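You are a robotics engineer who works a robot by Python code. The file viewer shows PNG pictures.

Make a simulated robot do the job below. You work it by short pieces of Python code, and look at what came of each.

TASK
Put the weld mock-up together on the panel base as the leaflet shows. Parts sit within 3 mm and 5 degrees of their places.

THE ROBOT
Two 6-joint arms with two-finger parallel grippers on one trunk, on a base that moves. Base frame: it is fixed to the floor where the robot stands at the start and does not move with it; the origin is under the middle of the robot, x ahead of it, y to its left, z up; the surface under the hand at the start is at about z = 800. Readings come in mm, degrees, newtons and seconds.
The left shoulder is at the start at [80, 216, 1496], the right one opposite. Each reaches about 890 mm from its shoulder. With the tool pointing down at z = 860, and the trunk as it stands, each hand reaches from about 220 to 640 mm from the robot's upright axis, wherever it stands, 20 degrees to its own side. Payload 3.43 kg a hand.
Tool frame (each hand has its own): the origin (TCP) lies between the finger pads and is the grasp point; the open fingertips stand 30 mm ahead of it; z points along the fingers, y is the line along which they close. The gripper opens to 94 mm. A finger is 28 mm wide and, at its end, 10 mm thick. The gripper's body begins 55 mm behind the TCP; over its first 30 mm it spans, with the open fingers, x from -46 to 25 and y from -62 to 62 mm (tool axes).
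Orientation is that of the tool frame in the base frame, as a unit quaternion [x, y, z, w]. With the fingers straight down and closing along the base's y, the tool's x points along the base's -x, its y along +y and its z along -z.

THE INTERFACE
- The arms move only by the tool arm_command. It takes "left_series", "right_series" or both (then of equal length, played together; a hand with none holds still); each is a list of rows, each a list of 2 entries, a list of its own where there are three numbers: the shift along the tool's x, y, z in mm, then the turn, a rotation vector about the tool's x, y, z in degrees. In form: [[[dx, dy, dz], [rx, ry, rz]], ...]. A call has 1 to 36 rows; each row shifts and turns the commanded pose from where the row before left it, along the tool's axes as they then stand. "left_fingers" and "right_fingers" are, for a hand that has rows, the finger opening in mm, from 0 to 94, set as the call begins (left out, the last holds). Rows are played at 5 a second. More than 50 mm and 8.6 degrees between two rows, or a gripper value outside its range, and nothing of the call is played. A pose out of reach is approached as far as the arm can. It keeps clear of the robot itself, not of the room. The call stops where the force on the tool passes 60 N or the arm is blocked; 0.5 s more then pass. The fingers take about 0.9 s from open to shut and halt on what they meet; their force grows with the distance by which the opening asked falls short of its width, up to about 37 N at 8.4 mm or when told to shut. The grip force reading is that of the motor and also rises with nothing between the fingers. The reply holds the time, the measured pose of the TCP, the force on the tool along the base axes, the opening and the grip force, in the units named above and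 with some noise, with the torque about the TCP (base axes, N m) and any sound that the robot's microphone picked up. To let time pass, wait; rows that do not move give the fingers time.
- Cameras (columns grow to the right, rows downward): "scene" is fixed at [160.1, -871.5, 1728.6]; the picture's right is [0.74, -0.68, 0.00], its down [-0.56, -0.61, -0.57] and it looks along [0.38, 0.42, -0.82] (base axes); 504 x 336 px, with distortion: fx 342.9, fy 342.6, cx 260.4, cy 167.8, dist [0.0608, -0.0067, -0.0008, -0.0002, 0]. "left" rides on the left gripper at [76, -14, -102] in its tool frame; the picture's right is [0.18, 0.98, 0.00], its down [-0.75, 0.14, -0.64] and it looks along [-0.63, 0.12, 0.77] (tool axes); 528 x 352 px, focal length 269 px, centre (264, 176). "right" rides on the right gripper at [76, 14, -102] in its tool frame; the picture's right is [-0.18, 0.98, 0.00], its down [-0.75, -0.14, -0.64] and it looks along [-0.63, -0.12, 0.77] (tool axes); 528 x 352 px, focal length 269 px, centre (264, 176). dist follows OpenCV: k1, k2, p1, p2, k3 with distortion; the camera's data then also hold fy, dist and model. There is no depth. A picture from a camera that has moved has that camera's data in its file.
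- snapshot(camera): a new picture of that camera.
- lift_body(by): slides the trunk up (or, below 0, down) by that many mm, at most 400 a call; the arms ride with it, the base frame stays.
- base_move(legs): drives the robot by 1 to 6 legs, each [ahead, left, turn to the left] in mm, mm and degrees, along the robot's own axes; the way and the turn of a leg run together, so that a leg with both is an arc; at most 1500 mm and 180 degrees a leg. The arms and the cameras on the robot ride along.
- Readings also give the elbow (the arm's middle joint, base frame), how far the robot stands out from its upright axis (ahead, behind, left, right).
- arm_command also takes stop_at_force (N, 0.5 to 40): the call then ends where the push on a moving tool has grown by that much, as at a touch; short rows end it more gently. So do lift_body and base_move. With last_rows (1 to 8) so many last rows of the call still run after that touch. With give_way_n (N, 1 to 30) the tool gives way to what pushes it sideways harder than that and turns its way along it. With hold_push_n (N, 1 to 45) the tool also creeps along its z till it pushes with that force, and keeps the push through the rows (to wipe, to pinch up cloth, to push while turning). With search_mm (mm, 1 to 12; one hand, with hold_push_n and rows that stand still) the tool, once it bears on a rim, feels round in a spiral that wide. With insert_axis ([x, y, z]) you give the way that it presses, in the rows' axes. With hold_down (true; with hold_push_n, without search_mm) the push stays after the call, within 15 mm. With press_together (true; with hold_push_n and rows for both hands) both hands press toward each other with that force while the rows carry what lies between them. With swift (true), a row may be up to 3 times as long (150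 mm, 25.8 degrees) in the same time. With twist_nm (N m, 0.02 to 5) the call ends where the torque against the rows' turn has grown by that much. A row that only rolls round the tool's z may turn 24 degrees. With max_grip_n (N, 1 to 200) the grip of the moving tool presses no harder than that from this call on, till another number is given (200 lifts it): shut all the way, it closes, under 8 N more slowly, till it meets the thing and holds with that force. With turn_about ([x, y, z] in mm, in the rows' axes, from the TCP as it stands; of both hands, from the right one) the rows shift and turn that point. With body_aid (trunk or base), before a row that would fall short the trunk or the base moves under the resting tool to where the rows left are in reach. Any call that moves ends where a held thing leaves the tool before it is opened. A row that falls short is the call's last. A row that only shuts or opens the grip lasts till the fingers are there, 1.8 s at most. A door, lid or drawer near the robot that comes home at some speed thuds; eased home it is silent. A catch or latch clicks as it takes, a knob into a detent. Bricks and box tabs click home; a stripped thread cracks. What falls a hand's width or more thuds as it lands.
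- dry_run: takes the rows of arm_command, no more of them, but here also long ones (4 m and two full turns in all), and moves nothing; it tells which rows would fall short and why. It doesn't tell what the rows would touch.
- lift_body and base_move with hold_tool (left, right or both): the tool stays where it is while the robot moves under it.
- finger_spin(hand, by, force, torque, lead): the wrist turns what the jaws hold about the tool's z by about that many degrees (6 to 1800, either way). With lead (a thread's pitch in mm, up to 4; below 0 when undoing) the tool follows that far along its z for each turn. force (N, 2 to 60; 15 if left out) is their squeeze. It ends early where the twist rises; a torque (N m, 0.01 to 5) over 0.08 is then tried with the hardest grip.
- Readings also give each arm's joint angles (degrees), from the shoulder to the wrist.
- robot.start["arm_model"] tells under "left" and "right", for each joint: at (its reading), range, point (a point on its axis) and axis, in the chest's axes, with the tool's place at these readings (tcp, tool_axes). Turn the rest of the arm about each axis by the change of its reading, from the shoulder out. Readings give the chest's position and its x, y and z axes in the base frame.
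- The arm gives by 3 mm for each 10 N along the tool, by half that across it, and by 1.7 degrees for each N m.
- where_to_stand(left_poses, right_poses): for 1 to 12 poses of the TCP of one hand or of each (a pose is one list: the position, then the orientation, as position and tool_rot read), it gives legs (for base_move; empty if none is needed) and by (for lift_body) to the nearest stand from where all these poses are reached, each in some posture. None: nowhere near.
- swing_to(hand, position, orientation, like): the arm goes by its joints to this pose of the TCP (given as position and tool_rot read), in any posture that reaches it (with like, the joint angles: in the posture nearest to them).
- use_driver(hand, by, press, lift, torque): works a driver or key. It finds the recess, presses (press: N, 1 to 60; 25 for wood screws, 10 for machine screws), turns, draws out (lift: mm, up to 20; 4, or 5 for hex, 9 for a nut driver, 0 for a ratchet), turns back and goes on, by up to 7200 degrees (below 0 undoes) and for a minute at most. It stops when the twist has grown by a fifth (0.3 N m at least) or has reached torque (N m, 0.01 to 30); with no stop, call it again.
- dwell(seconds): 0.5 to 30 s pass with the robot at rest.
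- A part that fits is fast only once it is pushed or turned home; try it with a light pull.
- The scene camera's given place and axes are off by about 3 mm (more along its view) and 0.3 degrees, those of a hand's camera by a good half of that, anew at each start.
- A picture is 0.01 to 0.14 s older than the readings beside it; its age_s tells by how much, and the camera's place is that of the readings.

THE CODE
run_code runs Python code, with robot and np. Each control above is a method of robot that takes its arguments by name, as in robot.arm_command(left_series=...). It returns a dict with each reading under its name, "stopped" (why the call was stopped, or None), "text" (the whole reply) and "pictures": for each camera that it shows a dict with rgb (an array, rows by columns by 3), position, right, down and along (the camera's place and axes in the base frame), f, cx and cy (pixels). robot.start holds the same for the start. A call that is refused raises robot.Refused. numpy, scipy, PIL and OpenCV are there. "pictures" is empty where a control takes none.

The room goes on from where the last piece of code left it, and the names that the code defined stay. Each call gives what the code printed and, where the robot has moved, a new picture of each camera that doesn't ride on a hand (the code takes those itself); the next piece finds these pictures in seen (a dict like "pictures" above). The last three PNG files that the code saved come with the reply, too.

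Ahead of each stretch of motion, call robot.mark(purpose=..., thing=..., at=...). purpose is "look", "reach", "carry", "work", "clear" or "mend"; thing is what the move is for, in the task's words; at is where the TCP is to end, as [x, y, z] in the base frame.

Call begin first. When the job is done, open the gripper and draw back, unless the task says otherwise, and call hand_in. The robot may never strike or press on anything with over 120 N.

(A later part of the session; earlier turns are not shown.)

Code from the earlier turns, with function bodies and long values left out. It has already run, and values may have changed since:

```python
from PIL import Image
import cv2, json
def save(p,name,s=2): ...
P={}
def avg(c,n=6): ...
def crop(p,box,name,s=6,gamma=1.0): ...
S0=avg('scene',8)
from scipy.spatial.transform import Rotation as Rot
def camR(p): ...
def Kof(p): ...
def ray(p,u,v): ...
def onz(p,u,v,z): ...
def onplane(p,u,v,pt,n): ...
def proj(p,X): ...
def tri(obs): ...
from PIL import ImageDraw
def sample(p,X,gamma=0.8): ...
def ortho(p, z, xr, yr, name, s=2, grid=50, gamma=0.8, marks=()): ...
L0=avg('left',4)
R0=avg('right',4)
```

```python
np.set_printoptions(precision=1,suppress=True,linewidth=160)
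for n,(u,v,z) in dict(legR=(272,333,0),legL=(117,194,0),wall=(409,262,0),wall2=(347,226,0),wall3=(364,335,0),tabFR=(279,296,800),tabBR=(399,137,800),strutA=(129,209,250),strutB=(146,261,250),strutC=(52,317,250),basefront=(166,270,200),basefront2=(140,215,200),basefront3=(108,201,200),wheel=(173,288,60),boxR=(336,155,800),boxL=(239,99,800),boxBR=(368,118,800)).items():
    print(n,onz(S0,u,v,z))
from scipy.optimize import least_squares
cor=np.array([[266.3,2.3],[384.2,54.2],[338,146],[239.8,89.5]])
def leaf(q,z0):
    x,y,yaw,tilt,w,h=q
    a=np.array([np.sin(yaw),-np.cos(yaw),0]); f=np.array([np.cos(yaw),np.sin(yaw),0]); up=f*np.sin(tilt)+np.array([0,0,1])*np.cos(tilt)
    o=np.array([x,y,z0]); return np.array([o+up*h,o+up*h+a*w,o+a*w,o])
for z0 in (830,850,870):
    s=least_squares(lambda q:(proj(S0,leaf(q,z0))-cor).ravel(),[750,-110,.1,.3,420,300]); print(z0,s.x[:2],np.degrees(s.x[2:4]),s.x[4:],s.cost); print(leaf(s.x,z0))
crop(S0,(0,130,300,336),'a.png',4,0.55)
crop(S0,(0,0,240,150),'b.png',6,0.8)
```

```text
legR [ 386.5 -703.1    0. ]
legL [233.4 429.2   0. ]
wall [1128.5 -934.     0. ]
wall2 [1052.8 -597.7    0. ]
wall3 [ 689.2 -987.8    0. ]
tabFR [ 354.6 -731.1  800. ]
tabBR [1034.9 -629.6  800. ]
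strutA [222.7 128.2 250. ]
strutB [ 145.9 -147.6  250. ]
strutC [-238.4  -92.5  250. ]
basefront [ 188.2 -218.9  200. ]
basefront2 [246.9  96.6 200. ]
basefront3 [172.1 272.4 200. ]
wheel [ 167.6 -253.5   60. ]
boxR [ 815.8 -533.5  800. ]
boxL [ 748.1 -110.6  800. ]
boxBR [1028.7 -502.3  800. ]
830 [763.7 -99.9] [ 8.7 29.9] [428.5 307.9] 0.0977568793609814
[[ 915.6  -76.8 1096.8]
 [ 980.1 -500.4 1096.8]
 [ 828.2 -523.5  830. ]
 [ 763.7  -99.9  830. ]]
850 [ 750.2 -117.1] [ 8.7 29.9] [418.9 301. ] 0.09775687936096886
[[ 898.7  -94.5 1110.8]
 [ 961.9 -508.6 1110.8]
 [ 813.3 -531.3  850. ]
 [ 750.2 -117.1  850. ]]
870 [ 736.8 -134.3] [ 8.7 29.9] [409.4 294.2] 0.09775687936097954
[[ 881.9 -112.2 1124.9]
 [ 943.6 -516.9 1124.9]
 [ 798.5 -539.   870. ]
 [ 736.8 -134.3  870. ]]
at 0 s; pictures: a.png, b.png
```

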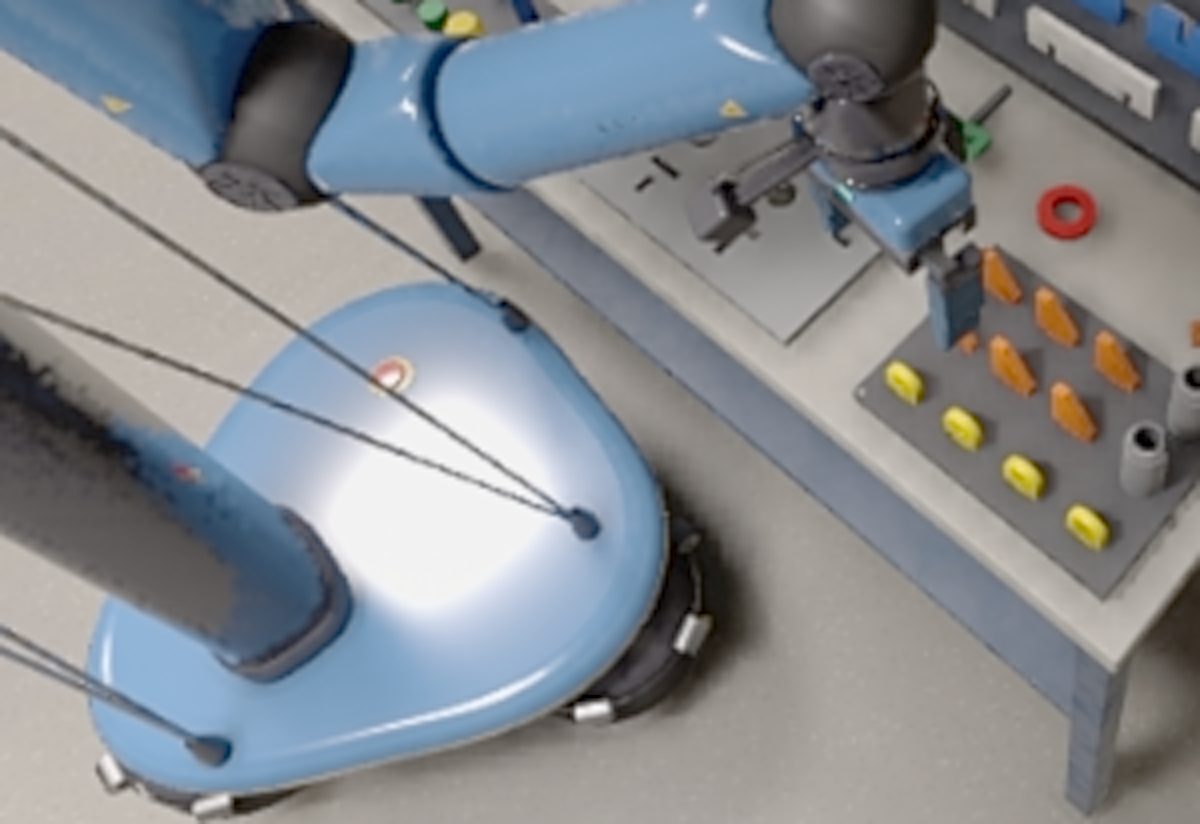

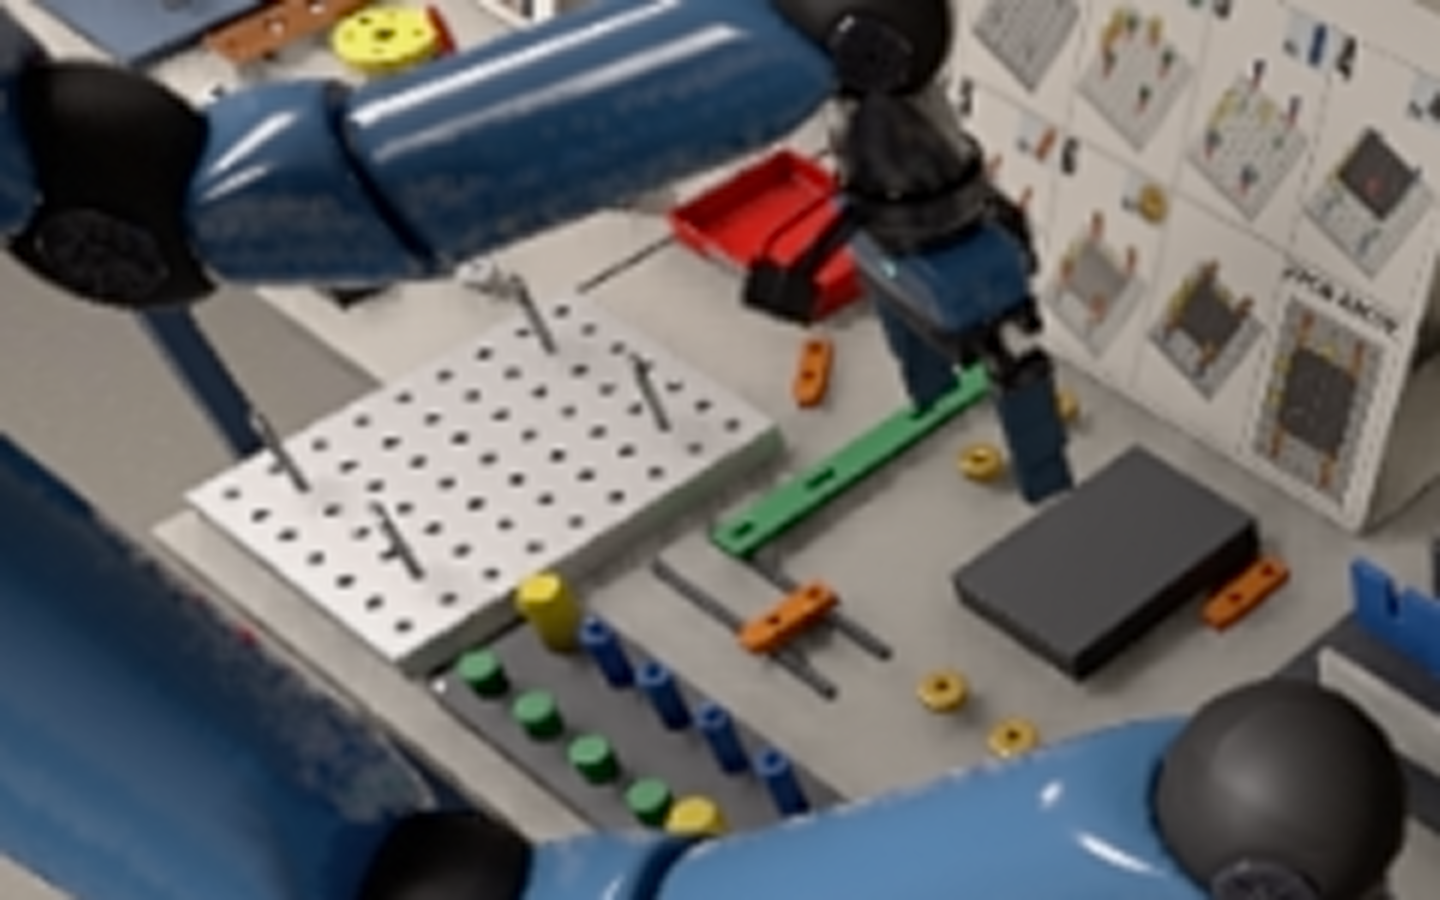

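```python
AM=robot.start['arm_model']
def fk(hand,q):
    m=AM[hand]; R=np.eye(3); t=np.zeros(3); el=None
    for i in range(7):
        ax=np.array(m['axis'][i],float)
        if i==3: el=R@np.array(m['point'][3])+t
        if np.linalg.norm(ax)<.5: continue
        Ri=Rot.from_rotvec(ax/np.linalg.norm(ax)*np.radians(q[i]-m['at'][i])).as_matrix(); p=np.array(m['point'][i])
        t=R@(p-Ri@p)+t; R=R@Ri
    return R@np.array(m['tcp'])+t, R@np.array(m['tool_axes']).T, el
def ik(hand,pos,R,chest,head=0,q0=None):
    m=AM[hand]; Rc=Rot.from_euler('z',head,degrees=True).as_matrix()
    p=Rc.T@(np.array(pos)-np.array(chest)); Rt=Rc.T@R
    idx=[0,1,3,4,5,6]; lo=np.array([m['range'][i][0] for i in idx]); hi=np.array([m['range'][i][1] for i in idx])
    def full(x): q=np.zeros(7); q[idx]=x; return q
    def f(x):
        a,b,_=fk(hand,full(x)); return np.r_[a-p,200*Rot.from_matrix(b@Rt.T).as_rotvec()]
    best=None
    for q7 in (0,100,-100):
        x0=np.array([0,20,80,0,-100,q7.__float__()]) if q0 is None else np.clip(np.array(q0)[idx],lo+.1,hi-.1)
        s=least_squares(f,x0,bounds=(lo,hi))
        if best is None or s.cost<best.cost: best=s
        if s.cost<.01 or q0 is not None: break
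    q=full(best.x); return q,np.sqrt(2*best.cost),Rc@fk(hand,q)[2]+np.array(chest)
HOME=np.diag([-1.,1,-1])
def Rz(a): return Rot.from_euler('z',a,degrees=True).as_matrix()
def ori(psi,tilt=0,roll=0):
    # psi: yaw from home; tilt>0: fingers lean away from the camera side (forward at psi=0)
    return Rz(psi)@Rot.from_euler('y',-tilt,degrees=True).as_matrix()@Rot.from_euler('x',roll,degrees=True).as_matrix()@HOME
print(ori(0,30)[:,2])
poses=dict(webR=(755,-500,850,98),webRup=(755,-500,920,98),webL=(715,-225,850,98),plate=(410,-250,850,98),plateup=(410,-250,960,98),near=(340,-290,850,8),nearup=(340,-290,950,8),lug=(385,-490,850,98),lugup=(385,-490,950,98),pipe=(520,-655,880,98),pipeup=(520,-655,970,98),ring=(880,-585,830,8))
for ch in [(100,-150,1440),(130,-200,1440),(130,-200,1400)]:
    print(ch)
    for k,(x,y,z,ps) in poses.items():
        q,e,el=ik('right',(x,y,z),ori(ps),ch); print('  ',k,q,round(e,1),el)
```

```text
[ 0.5  0.  -0.9]
(100, -150, 1440)
   webR [  13.2   50.6    0.    12.5    0.   -60.1 -111.2] 16.2 [ 475.2 -434.6 1238.6]
   webRup [  13.2   45.     0.    36.2    0.   -81.2 -111.2] 0.0 [ 454.9 -429.9 1210.2]
   webL [-14.7  40.2   0.   32.    0.  -72.2 -83.3] 0.0 [ 433.5 -298.9 1187.3]
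   plate [-26.6 -15.5   0.  107.5   0.  -92.  -71.4] 0.0 [ 125.2 -392.9 1081.1]
   plateup [ -26.6  -13.8    0.   126.     0.  -112.2  -71.4] 0.0 [ 134.7 -388.2 1079.4]
   near [-25.2 -28.2   0.  116.2   0.  -87.9  17.2] 0.0 [  54.2 -424.7 1103.4]
   nearup [ -25.2  -28.1    0.   134.1    0.  -106.    17.2] 0.0 [  54.7 -424.5 1103.2]
   lug [  31.3  -18.2    0.   109.6    0.   -91.4 -129.3] 0.0 [ 112.8 -324.9 1084.4]
   lugup [  31.3  -17.1    0.   126.8    0.  -109.7 -129.3] 0.0 [ 118.6 -328.4 1083. ]
   pipe [  40.4   14.6    0.    79.5    0.   -94.2 -138.4] 0.0 [ 276.7 -448.  1098.9]
   pipeup [  40.4   16.     0.    93.8    0.  -109.8 -138.4] 0.0 [ 282.9 -453.3 1102. ]
   ring [ 17.4  52.2   0.   12.5   0.  -45.7 -25.4] 122.0 [ 474.7 -458.  1247.4]
(130, -200, 1440)
   webR [   8.8   39.5    0.    33.2    0.   -72.8 -106.8] 0.0 [ 466.  -455.3 1184.3]
   webRup [   8.8   34.1    0.    56.     0.   -90.2 -106.8] 0.0 [ 441.  -451.4 1161. ]
   webL [-20.7  35.4   0.   40.9   0.  -76.3 -77.3] 0.0 [ 434.5 -330.8 1166.2]
   plate [-39.6 -15.1   0.  107.2   0.  -92.  -58.4] 0.0 [ 164.4 -453.1 1080.7]
   plateup [ -39.6  -13.4    0.   125.7    0.  -112.2  -58.4] 0.0 [ 172.7 -446.3 1079.1]
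   near [-43.9 -27.6   0.  115.8   0.  -88.2  35.9] 0.0 [ 112.4 -509.4 1102. ]
   nearup [ -43.9  -27.5    0.   133.7    0.  -106.3   35.9] 0.0 [ 113.1 -508.7 1101.6]
   lug [  23.1  -26.1    0.   114.9    0.   -88.8 -121.1] 0.0 [  93.5 -366.  1098.5]
   lugup [  23.1  -25.8    0.   132.7    0.  -107.  -121.1] 0.0 [  95.5 -366.9 1097.7]
   pipe [  37.7    5.6    0.    91.4    0.   -97.  -135.7] 0.0 [ 266.9 -459.6 1083.1]
   pipeup [  37.7    7.6    0.   105.2    0.  -112.8 -135.7] 0.0 [ 276.9 -467.4 1085.9]
   ring [ 14.2  51.3   0.   12.5   0.  -48.8 -22.2] 92.1 [ 506.5 -490.6 1242.6]
(130, -200, 1400)
   webR [   8.8   35.4    0.    48.4    0.   -83.8 -106.8] 0.0 [ 446.9 -452.3 1126.1]
   webRup [   8.8   33.7    0.    63.9    0.   -97.7 -106.8] 0.0 [ 439.1 -451.1 1119.4]
   webL [-20.7  32.4   0.   53.5   0.  -86.  -77.3] 0.0 [ 421.  -335.9 1114.2]
   plate [-39.6 -15.3   0.  114.4   0.  -99.2 -58.4] 0.0 [ 163.8 -453.5 1040.8]
   plateup [ -39.6  -13.8    0.   132.1    0.  -115.   -58.4] 13.7 [ 171.1 -447.6 1039.4]
   near [-43.9 -28.2   0.  123.4   0.  -95.2  35.9] 0.0 [ 110.  -511.8 1063.4]
   nearup [ -43.9  -25.7    0.   140.1    0.  -114.4   35.9] 0.0 [ 120.9 -501.3 1057.5]
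   lug [  23.1  -26.6    0.   122.4    0.   -95.8 -121.1] 0.0 [  90.8 -364.9 1059.6]
   lugup [  23.1  -23.9    0.   139.     0.  -115.  -121.1] 0.2 [ 105.6 -371.2 1053.9]
   pipe [  37.7    6.     0.    98.     0.  -104.1 -135.7] 0.0 [ 269.  -461.3 1043.7]
   pipeup [  37.7    7.6    0.   111.1    0.  -115.  -135.7] 15.7 [ 276.6 -467.2 1045.9]
   ring [ 14.2  54.3   0.   12.5   0.  -53.8 -22.2] 75.2 [ 516.1 -493.  1218.9]
at 0 s; pictures: none, as the robot has not moved
```

```python
np.set_printoptions(precision=2,suppress=True,linewidth=160)
for i in range(5):
    r=robot.snapshot(camera='right'); p=r['pictures']['right']
    print([k for k in r.keys()] if i==0 else '', p['position'],np.array(p['along'])*1000,p['age_s'],p['rgb'].mean(), r.get('right_position'))
print(np.abs(robot.snapshot(camera='right')['pictures']['right']['rgb'].astype(float)-p['rgb']).mean())
print([m for m in dir(robot) if not m.startswith('_')])
import os; print(os.listdir('.'))
```

```text
['stopped', 'text', 'taken', 'pictures'] [ 295.5 -505.5 1149.4] [ 631.2 -119.4 -766.4] 0.095 72.41052391815886 None
 [ 295.5 -505.5 1149.4] [ 631.2 -119.4 -766.4] 0.095 85.5396148989899 None
 [ 295.5 -505.5 1149.4] [ 631.2 -119.4 -766.4] 0.095 78.68370315369606 None
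 [ 295.5 -505.5 1149.4] [ 631.2 -119.4 -766.4] 0.095 83.37714144283747 None
 [ 295.5 -505.5 1149.4] [ 631.2 -119.4 -766.4] 0.095 83.4025123393021 None
7.105108255853994
['Refused', 'start']
['now.json', '.link', '.new', 'a.png', '.mark', 'c.png', 'scene.png', '.shown', 'printed.txt', 'left.png', 'pics', 'b.png', 'right.png']
at 0 s; pictures: none, as the robot has not moved
```

```python
from scipy.spatial.transform import Slerp
from scipy.interpolate import PchipInterpolator
st=dict(robot.start); LOG=[]
def upd(r):
    for k,v in r.items():
        if k not in('pictures',): st[k]=v
    return r
def pose(h): return np.array(st[h+'_position'],float),Rot.from_quat(st[h+'_tool_rot']).as_matrix()
def eul(R):
    a=Rot.from_matrix(R@HOME).as_euler('ZYX',degrees=True); return np.array([a[0],-a[1],a[2]])
def show(h,r=None):
    p,R=pose(h); print(h,'t=%.1f'%st['time'],p,'ypr',eul(R),'F',st[h+'_wrist_force'],'T',st[h+'_torque'],'open',st[h+'_opening'],'gf',st[h+'_gripper_force'],'stop:',st['stopped'])
def path(p0,R0,wps,v=38,w=7.0,n=None,ease=True):
    ps=[p0]+[np.array(x[0],float) for x in wps]; Rs=[R0]
    for x in wps: Rs.append(Rs[-1] if x[1] is None else x[1])
    d=[max(np.linalg.norm(ps[i+1]-ps[i])/(wps[i][2] if len(wps[i])>2 else v),np.degrees(Rot.from_matrix(Rs[i].T@Rs[i+1]).magnitude())/w,1e-3) for i in range(len(wps))]
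    T=np.r_[0,np.cumsum(d)]
    sl=Slerp(T,Rot.from_matrix(np.array(Rs)))
    def pos(t): return np.array([np.interp(t,T,np.array(ps)[:,k]) for k in range(3)]).T
    N=n or int(np.ceil(T[-1]+(1.5 if ease and T[-1]>1.5 else 0)))
    N=max(N,1); wt=np.ones(N)
    if ease and N>=4: wt[0]=wt[-1]=.45; wt[1]=wt[-2]=.85
    t=np.clip(np.cumsum(wt)/wt.sum()*T[-1],0,T[-1])
    return list(zip(pos(t),sl(t).as_matrix()))
def torows(p0,R0,seq):
    rows=[]
    for p,R in seq:
        rows.append([[float(x) for x in R0.T@(p-p0)],[float(x) for x in np.degrees(Rot.from_matrix(R0.T@R).as_rotvec())]]); p0,R0=p,R
    return rows
Z0=[[0,0,0],[0,0,0]]
PIC={}
def go(h,wps,f=None,v=38,w=7.0,hold=0,dry=False,start=None,quiet=False,**kw):
    p0,R0=start or pose(h)
    rows=torows(p0,R0,path(p0,R0,wps,v,w))+[Z0]*hold
    if dry:
        print(len(rows),robot.dry_run(**{h+'_series':rows[:36]})['text']); return
    a={h+'_series':rows}
    if f is not None: a[h+'_fingers']=f
    r=upd(robot.arm_command(**a,**kw)); LOG.append((h,wps,r['text']))
    if not quiet: show(h)
    return r
def look(h,name,n=3,sv=None):
    p=avg(h,n); p['tcp']=pose(h); p['hand']=h; p['open']=st[h+'_opening']; PIC[name]=p
    if sv: crop(p,(0,0,528,352),sv,3,0.8)
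    return p
for nm,p,h in(('L0',L0,'left'),('R0',R0,'right')): p['tcp']=pose(h); p['hand']=h; PIC[nm]=p
robot.mark(purpose='reach',thing='blue web in the rack (lower the trunk for reach)',at=[370,-519,984])
r=upd(robot.lift_body(by=-60)); print(r['text'])
go('right',[((335,-255,965),ori(8.5))],dry=True)
```

```text
time: 1.3
left_position: [531.0, -20.0, 958.7]
left_tool_rot: [0.0, 1.0, 0.0, -0.001]
left_wrist_force: [-0.5, -0.5, -0.2]
left_torque: [-0.03, 0.01, 0.01]
left_opening: 94.2
left_gripper_force: 0.1
left_joint angles: [-27.6, 25.9, 0.0, 77.5, 0.0, -103.4, 27.6]
left_elbow: [249.1, 124.8, 1123.3]
right_position: [372.2, -519.1, 985.9]
right_tool_rot: [0.0, 1.0, 0.0, 0.0]
right_wrist_force: [0.1, -0.1, -0.2]
right_torque: [-0.03, 0.04, 0.01]
right_opening: 94.0
right_gripper_force: 0.0
right_joint angles: [46.2, 12.9, 0.0, 102.2, 0.0, -115.1, -46.2]
right_elbow: [161.0, -299.4, 1089.6]
trunk travel left (down, up): [-767.0, 73.0]
robot x, y, heading: [1.5, 1.8, -0.4]
stands out: [583.0, 332.0, 310.0, 581.0]
chest position: [-0.2, -1.7, 1436.0]
chest axes: [[1.0, 0.0, -0.0002], [0.0, 1.0, 0.0001], [0.0002, -0.0001, 1.0]]
9 right hand would fall short: row 2 (row 2: joint 5 at its end (1 is at the shoulder); short by 11.0 mm and 1.0 degrees; another posture of the arm reaches the last pose; with body_aid the robot looks for a place from which the rows are in reach)
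at 1 s; pictures: scene
```

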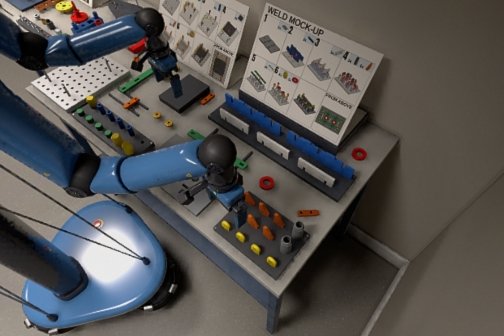

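```python
S1=avg('scene',6); look('left','L1'); look('right','R1')
wp=[((360,-440,958),ori(3,3)),((335,-255,950),ori(8.5))]
go('right',wp,dry=True)
```

```text
9 every row is in reach
at 1 s; pictures: scene
```

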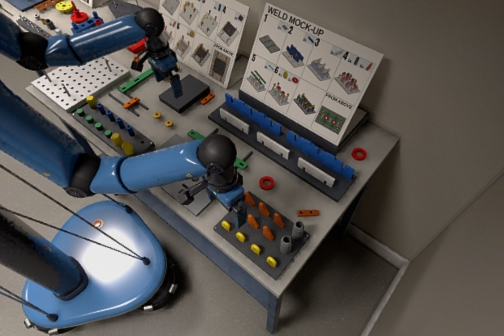

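```python
robot.mark(purpose='look',thing='slots of the panel base',at=[335,-255,950])
r=go('right',wp,hold=1); print(r['text'])
p=look('right','R2',4,'a.png')
ortho(p,810,(270,620),(-450,-50),'b.png',3.5)
```

```text
right t=3.6 [ 335.8 -255.6  949.5] ypr [ 8.26 -0.02 -0.23] F [0.8, 0.5, 0.7] T [0.04, 0.0, -0.02] open 94.0 gf 0.0 stop: None
time: 3.6
left_position: [532.4, -21.0, 957.7]
left_tool_rot: [0.0, 1.0, 0.0, -0.001]
left_wrist_force: [-0.6, -1.0, 0.1]
left_torque: [-0.02, 0.01, -0.02]
left_opening: 94.2
left_gripper_force: 0.1
left_joint angles: [-27.6, 25.9, 0.0, 77.5, 0.0, -103.4, 27.6]
left_elbow: [249.1, 124.8, 1123.3]
right_position: [335.8, -255.6, 949.5]
right_tool_rot: [-0.072, 0.997, -0.002, 0.0]
right_wrist_force: [0.8, 0.5, 0.7]
right_torque: [0.04, 0.0, -0.02]
right_opening: 94.0
right_gripper_force: 0.0
right_joint angles: [8.6, -14.0, 0.0, 125.1, -0.3, -111.1, -17.0]
right_elbow: [26.4, -206.7, 1076.3]
right joints allow a turn about the tool's z of: [190.0, -150.0]
trunk travel left (down, up): [-767.0, 73.0]
robot x, y, heading: [1.5, 1.8, -0.4]
stands out: [583.0, 332.0, 310.0, 319.0]
chest position: [-0.0, -1.7, 1436.0]
chest axes: [[1.0, 0.0, -0.0003], [0.0, 1.0, 0.0001], [0.0003, -0.0001, 1.0]]
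at 4 s; pictures: scene, a.png, b.png
```

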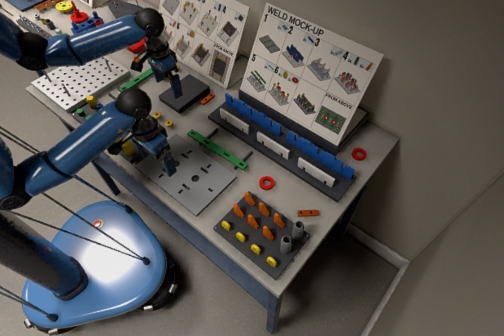

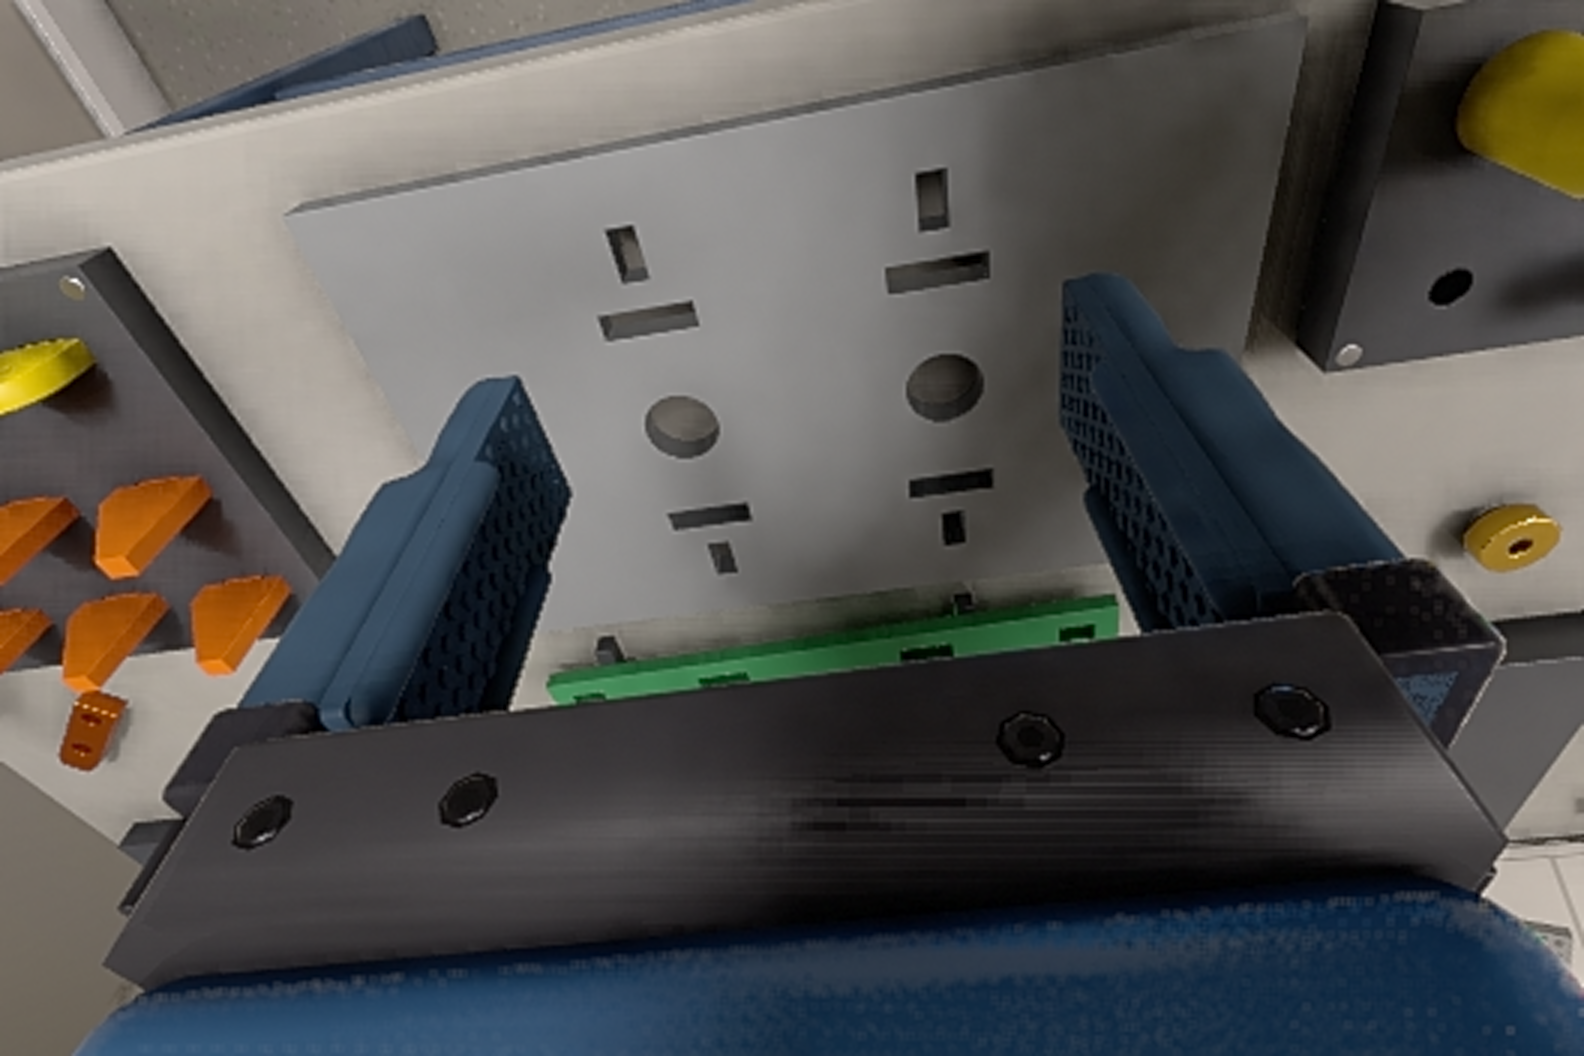

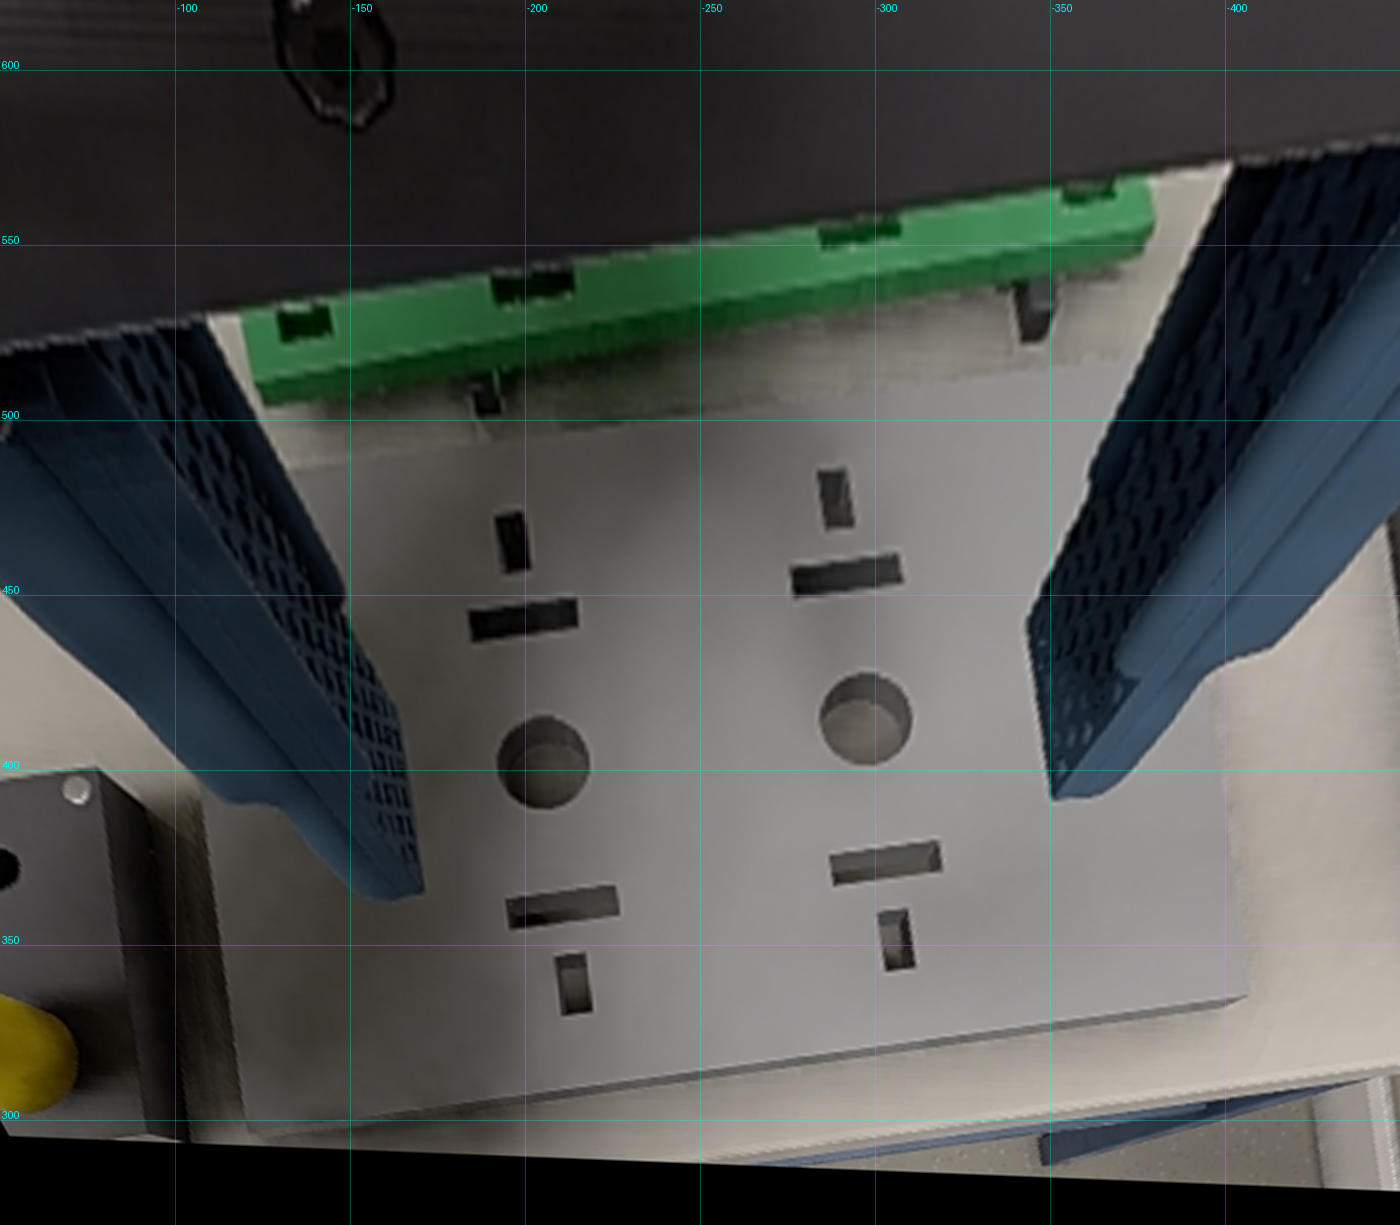

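```python
S2=avg('scene',8); look('left','L2')
robot.mark(purpose='reach',thing='blue web in the rack (drive to the working stand)',at=[461,-405,950])
r=upd(robot.base_move(legs=[[125,-150,0]],hold_tool='left')); print(r['text'])
p=look('right','R3',4,'a.png')
```

```text
time: 8.2
left_position: [532.5, -20.9, 957.5]
left_tool_rot: [0.001, 1.0, 0.0, -0.001]
left_wrist_force: [-0.1, 0.5, -0.9]
left_torque: [0.0, -0.02, -0.02]
left_opening: 94.2
left_gripper_force: 0.1
left_joint angles: [-14.7, -1.0, 0.0, 114.1, 0.0, -113.1, 14.7]
left_elbow: [234.5, 57.7, 1072.3]
right_position: [459.8, -404.8, 949.2]
right_tool_rot: [-0.071, 0.997, -0.002, 0.0]
right_wrist_force: [0.1, -0.2, 0.0]
right_torque: [-0.05, 0.01, 0.0]
right_opening: 94.0
right_gripper_force: 0.0
right_joint angles: [8.7, -13.9, 0.0, 125.1, -0.2, -111.1, -17.1]
right_elbow: [153.6, -360.2, 1073.0]
trunk travel left (down, up): [-767.0, 73.0]
robot x, y, heading: [121.8, -149.9, -0.4]
stands out: [454.0, 412.0, 372.0, 372.0]
chest position: [124.2, -150.0, 1434.8]
chest axes: [[1.0, -0.0016, -0.0002], [0.0016, 1.0, -0.0005], [0.0002, 0.0005, 1.0]]
at 8 s; pictures: scene, a.png
```

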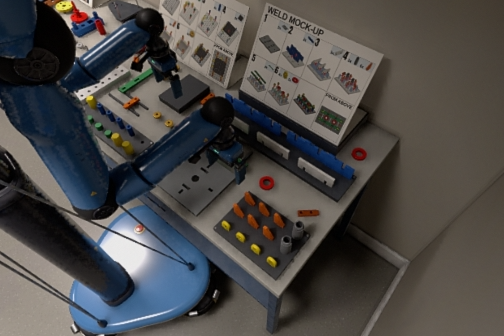

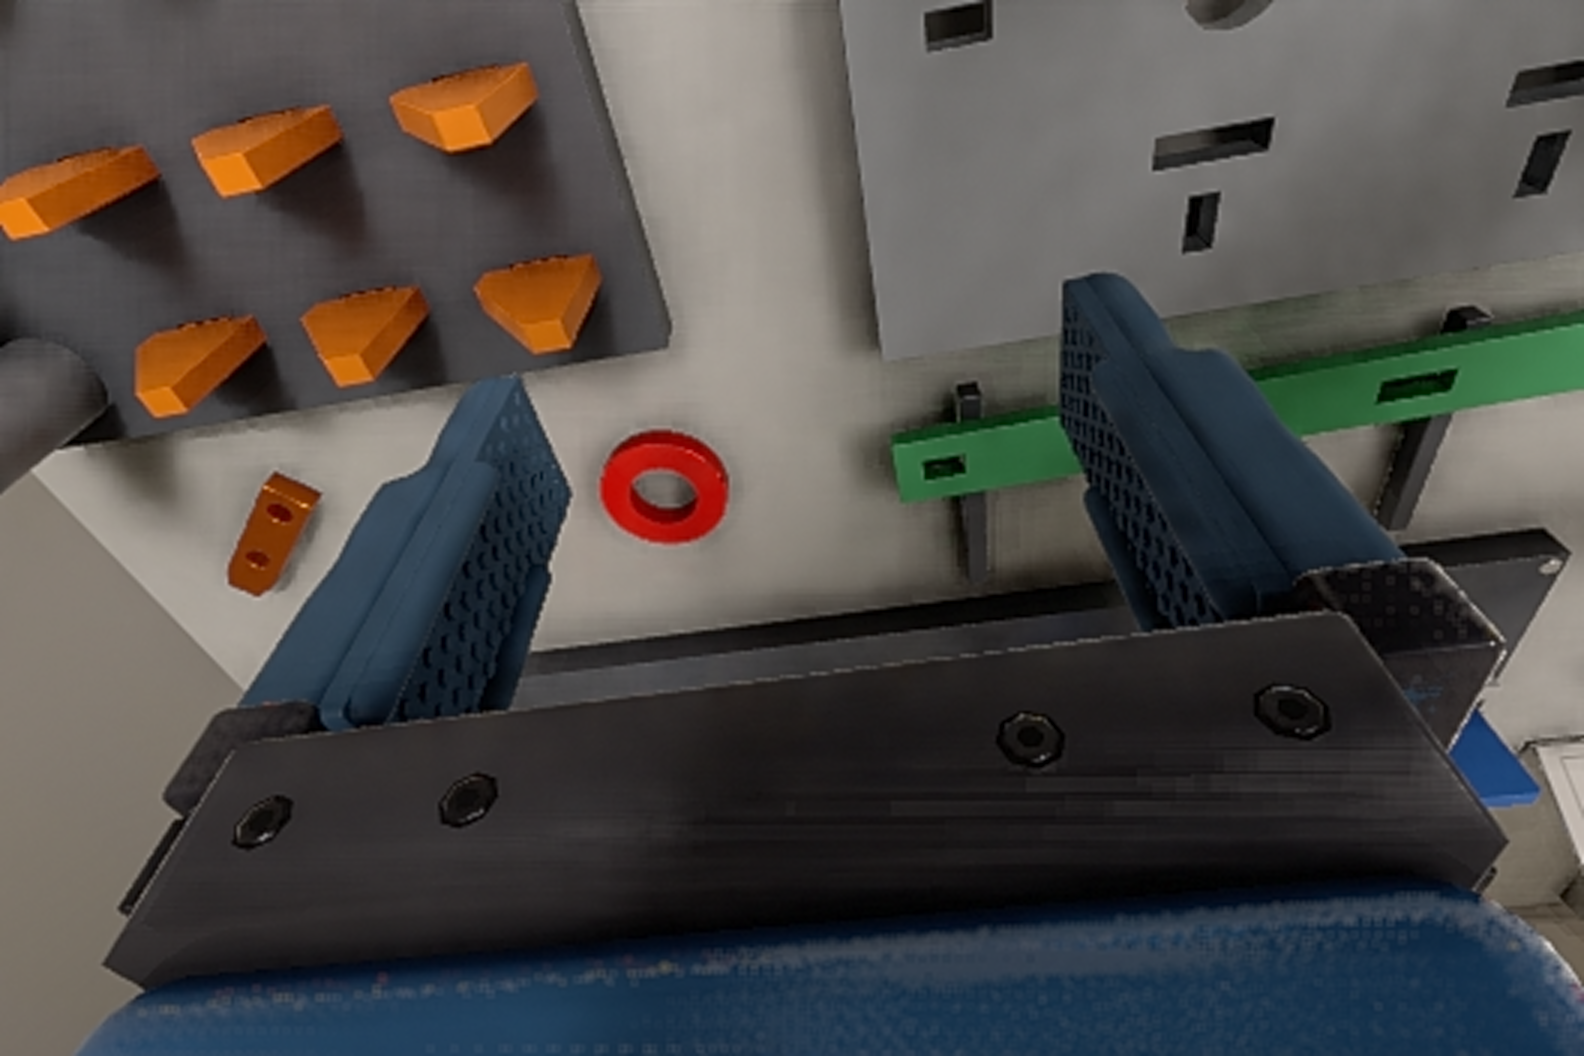

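```python
S3=avg('scene',6)
def mount(p):
    t,R=p['tcp']; return R.T@(np.array(p['position'])-t),R.T@camR(p)
for k,p in PIC.items():
    a,b=mount(p); print(k,a,b[:,2]*100,b[:,0]*100)
MN={'right':(np.array([76,14,-102.]),mount(PIC['R0'])[1]),'left':(np.array([76,-14,-102.]),mount(PIC['L0'])[1])}
def vcam(h,t,R):
    a,b=MN[h]; C=R@b
    return dict(position=np.array(t)+R@a,right=C[:,0],down=C[:,1],along=C[:,2],f=268.8,cx=264,cy=176)
LF=leaf(least_squares(lambda q:(proj(S0,leaf(q,850))-cor).ravel(),[750,-110,.1,.3,420,300]).x,850)
def preview(t,R,name):
    c=vcam('right',t,R); n=np.cross(LF[1]-LF[0],LF[3]-LF[0])
    U,V=np.meshgrid(np.arange(528)+.5,np.arange(352)+.5)
    d=np.stack([(U-264)/268.8,(V-176)/268.8,np.ones_like(U)],-1)@camR(c).T
    X=c['position']+d*(np.dot(LF[0]-c['position'],n)/(d@n))[...,None]
    im=sample(S0,X).astype(float)*.65+.35*PIC['R3']['rgb']
    Image.fromarray(im.astype(np.uint8)).resize((1056,704)).save(name)
preview((735,-410,1020),ori(14,43),'a.png')
preview((745,-400,1030),ori(8,46),'b.png')
go('right',[((735,-410,1020),ori(14,43))],dry=True)
```

```text
L0 [  78.4   -14.8  -102.34] [-63.24  11.75  76.57] [18.36 98.3   0.08]
R0 [  75.    13.6 -104.9] [-63.12 -11.94  76.64] [-18.51  98.27   0.06]
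L1 [  75.7   -14.7  -101.85] [-63.24  11.66  76.58] [18.25 98.32  0.1 ]
R1 [  75.9   14.6 -103.3] [-63.27 -11.78  76.54] [-18.3   98.31   0.01]
R2 [  75.49   15.09 -103.84] [-63.06 -11.74  76.71] [-18.33  98.31  -0.02]
L2 [  77.1   -13.5  -102.35] [-63.2   11.68  76.61] [18.25 98.32  0.07]
R3 [  74.82   13.42 -104.03] [-63.04 -11.75  76.74] [-18.34  98.3   -0.01]
9 every row is in reach
at 8 s; pictures: scene, a.png, b.png
```

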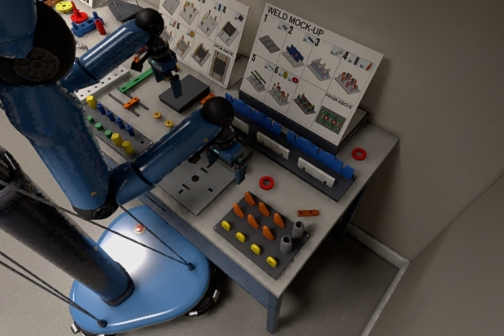

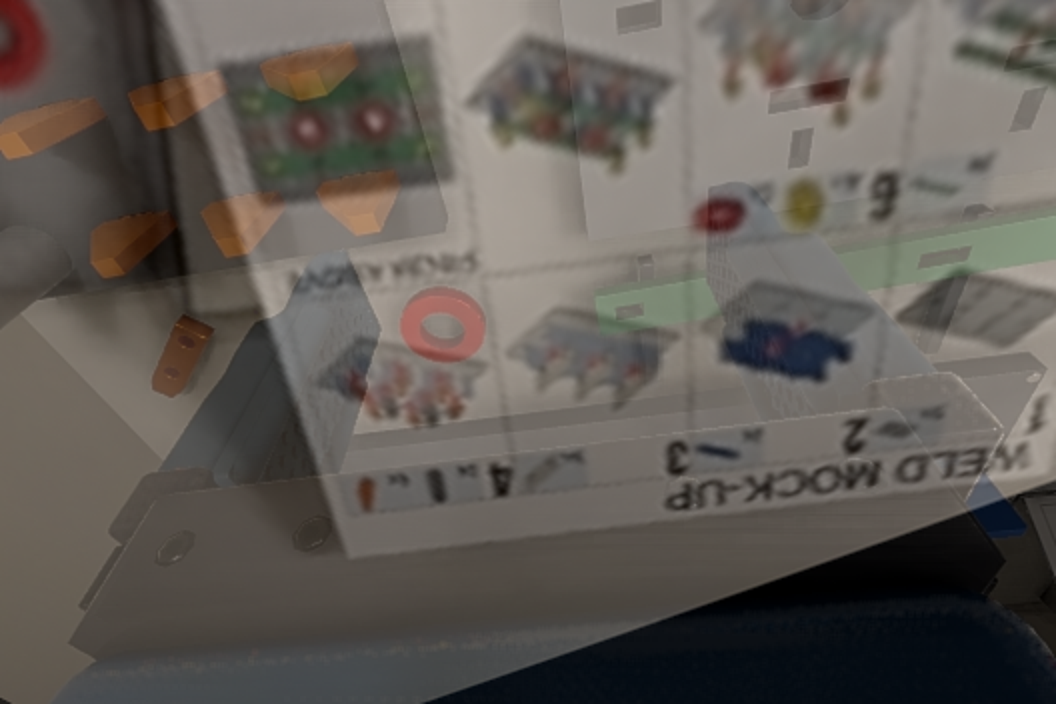

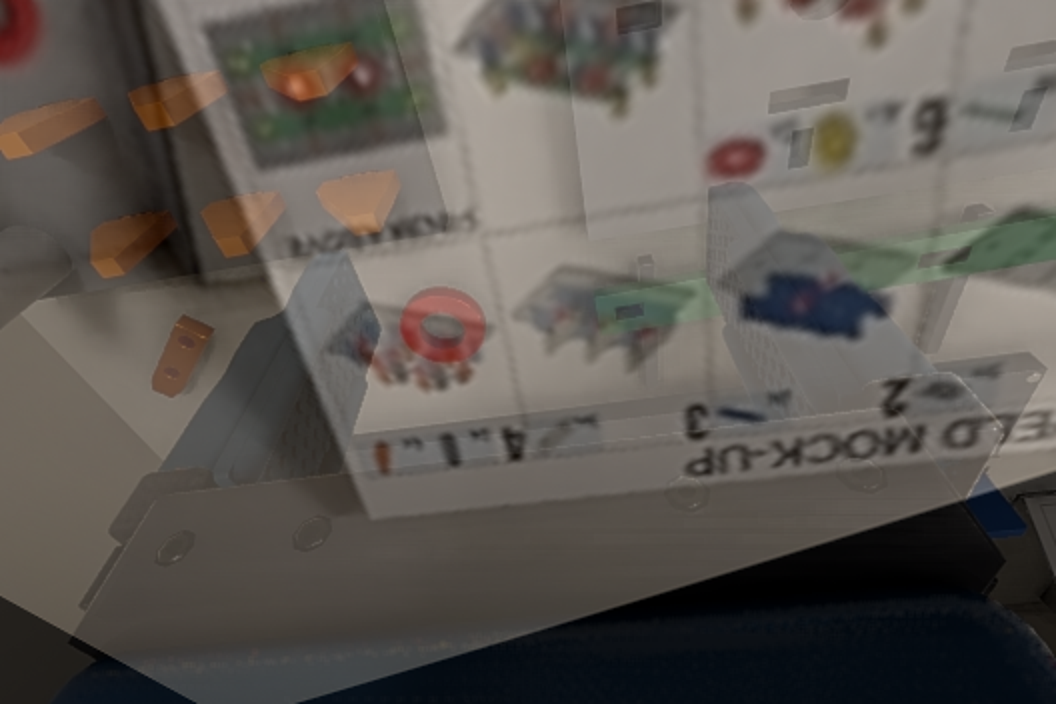

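```python
for k,p in PIC.items(): print(k,p['position'],p['tcp'][0],p['along']*100)
robot.mark(purpose='look',thing='leaflet',at=[735,-430,1020])
r=go('right',[((735,-430,1020),ori(14,43))],hold=1)
p=look('right','R4',6)
def rect(p,name,s=3.6):
    a=(LF[1]-LF[0]);b=(LF[3]-LF[0]);W=np.linalg.norm(a);H=np.linalg.norm(b)
    U,V=np.meshgrid(np.arange(int(W*s))/s/W,np.arange(int(H*s))/s/H)
    Image.fromarray(sample(p,LF[0]+U[...,None]*a+V[...,None]*b,1.0)).save(name)
rect(p,'a.png')
```

```text
L0 [ 453.7  -34.9 1119.3] [ 531.9  -20.1 1016.8] [ 63.09  11.75 -76.69]
R0 [ 295.5 -505.5 1149.4] [ 370.5 -519.1 1044.5] [ 63.12 -11.94 -76.64]
L1 [ 455.5  -34.7 1060.7] [531.  -20.  958.7] [ 63.09  11.66 -76.71]
R1 [ 296.3 -504.5 1089.2] [ 372.2 -519.1  985.9] [ 63.27 -11.78 -76.54]
R2 [ 258.9 -251.1 1053.3] [ 335.8 -255.6  949.5] [ 64.12  -2.87 -76.69]
L2 [ 455.5  -34.5 1060.2] [532.4 -21.  957.7] [ 63.05  11.68 -76.74]
R3 [ 383.8 -401.7 1053.2] [ 459.8 -404.8  949.2] [ 64.09  -3.01 -76.71]
right t=10.8 [ 734.4 -431.7 1020.1] ypr [13.94 42.64 -0.01] F [-0.3, 0.1, 0.9] T [-0.01, -0.01, 0.0] open 94.0 gf 0.0 stop: None
at 11 s; pictures: scene, a.png
```

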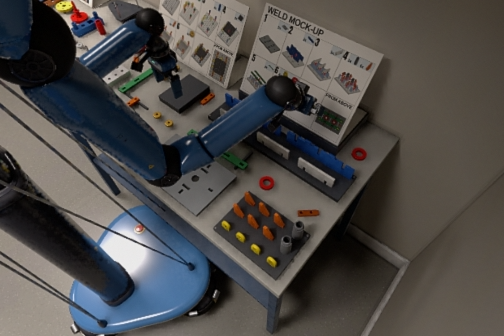

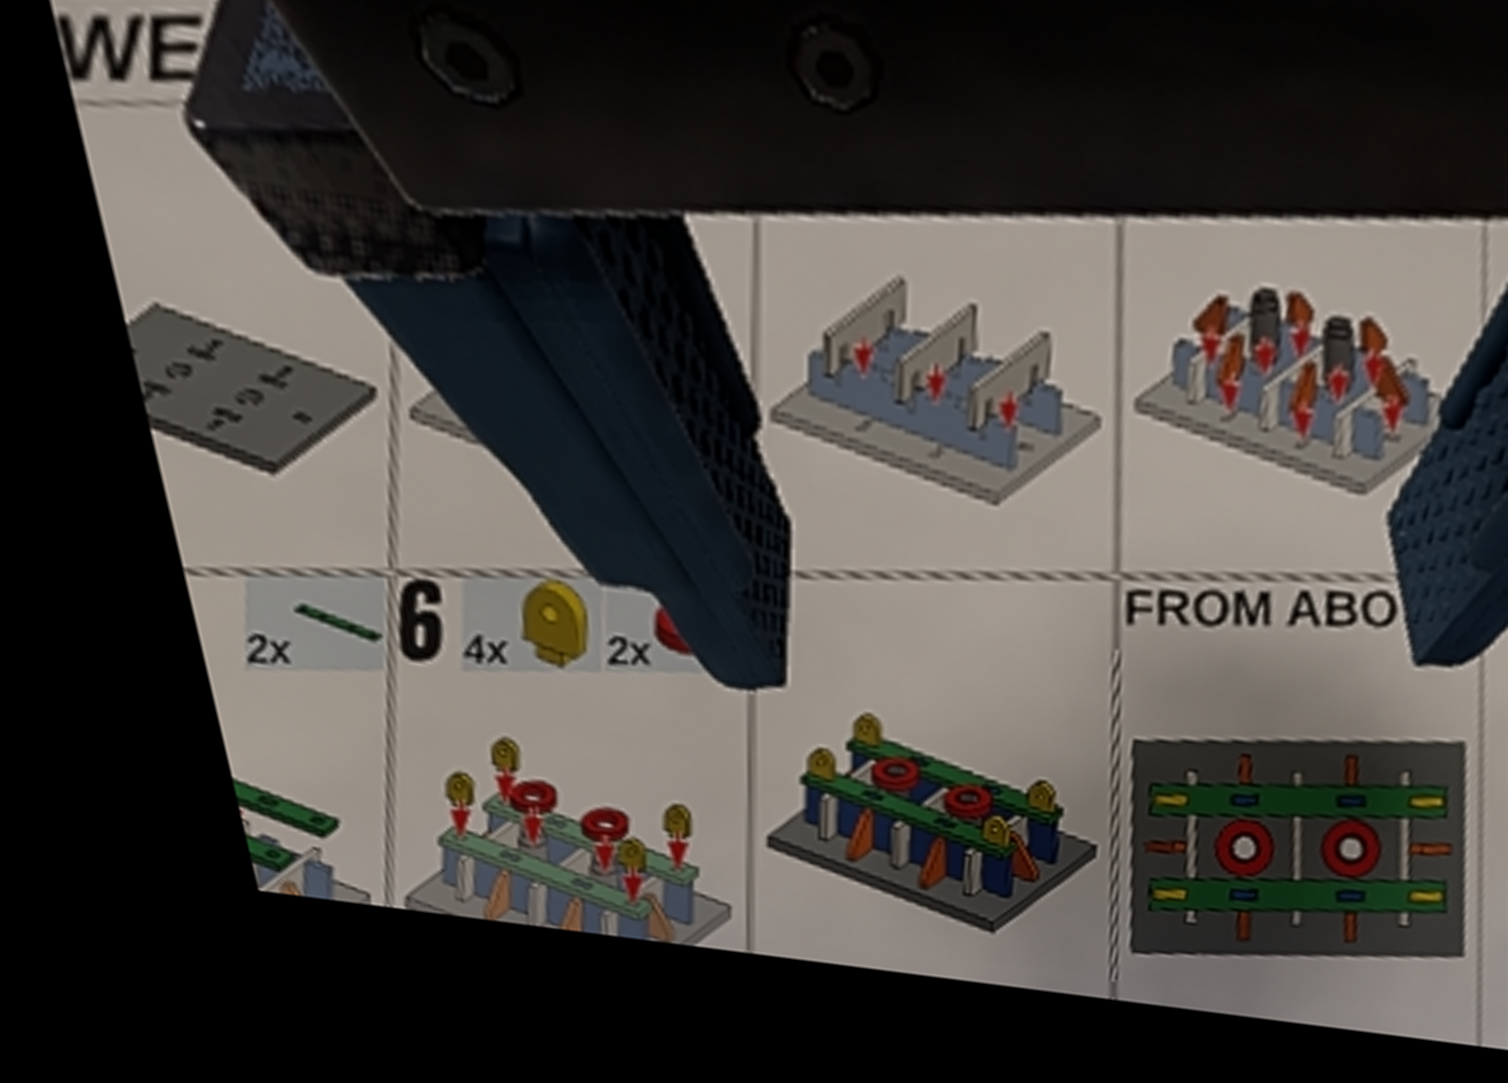

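```python
def rect2(p,box,name,s=8,g=0.75):
    a=(LF[1]-LF[0]);b=(LF[3]-LF[0]);W=np.linalg.norm(a);H=np.linalg.norm(b)
    U,V=np.meshgrid((box[0]+np.arange(int((box[2]-box[0])*s))/s)/W,(box[1]+np.arange(int((box[3]-box[1])*s))/s)/H)
    Image.fromarray(sample(p,LF[0]+U[...,None]*a+V[...,None]*b,g)).save(name)
p=PIC['R4']
rect2(p,(210,70,410,145),'a.png',8)
rect2(p,(210,190,415,272),'b.png',8)
crop(S2,(180,120,270,215),'c.png',13,0.8)
```

```text
at 11 s; pictures: a.png, b.png, c.png
```

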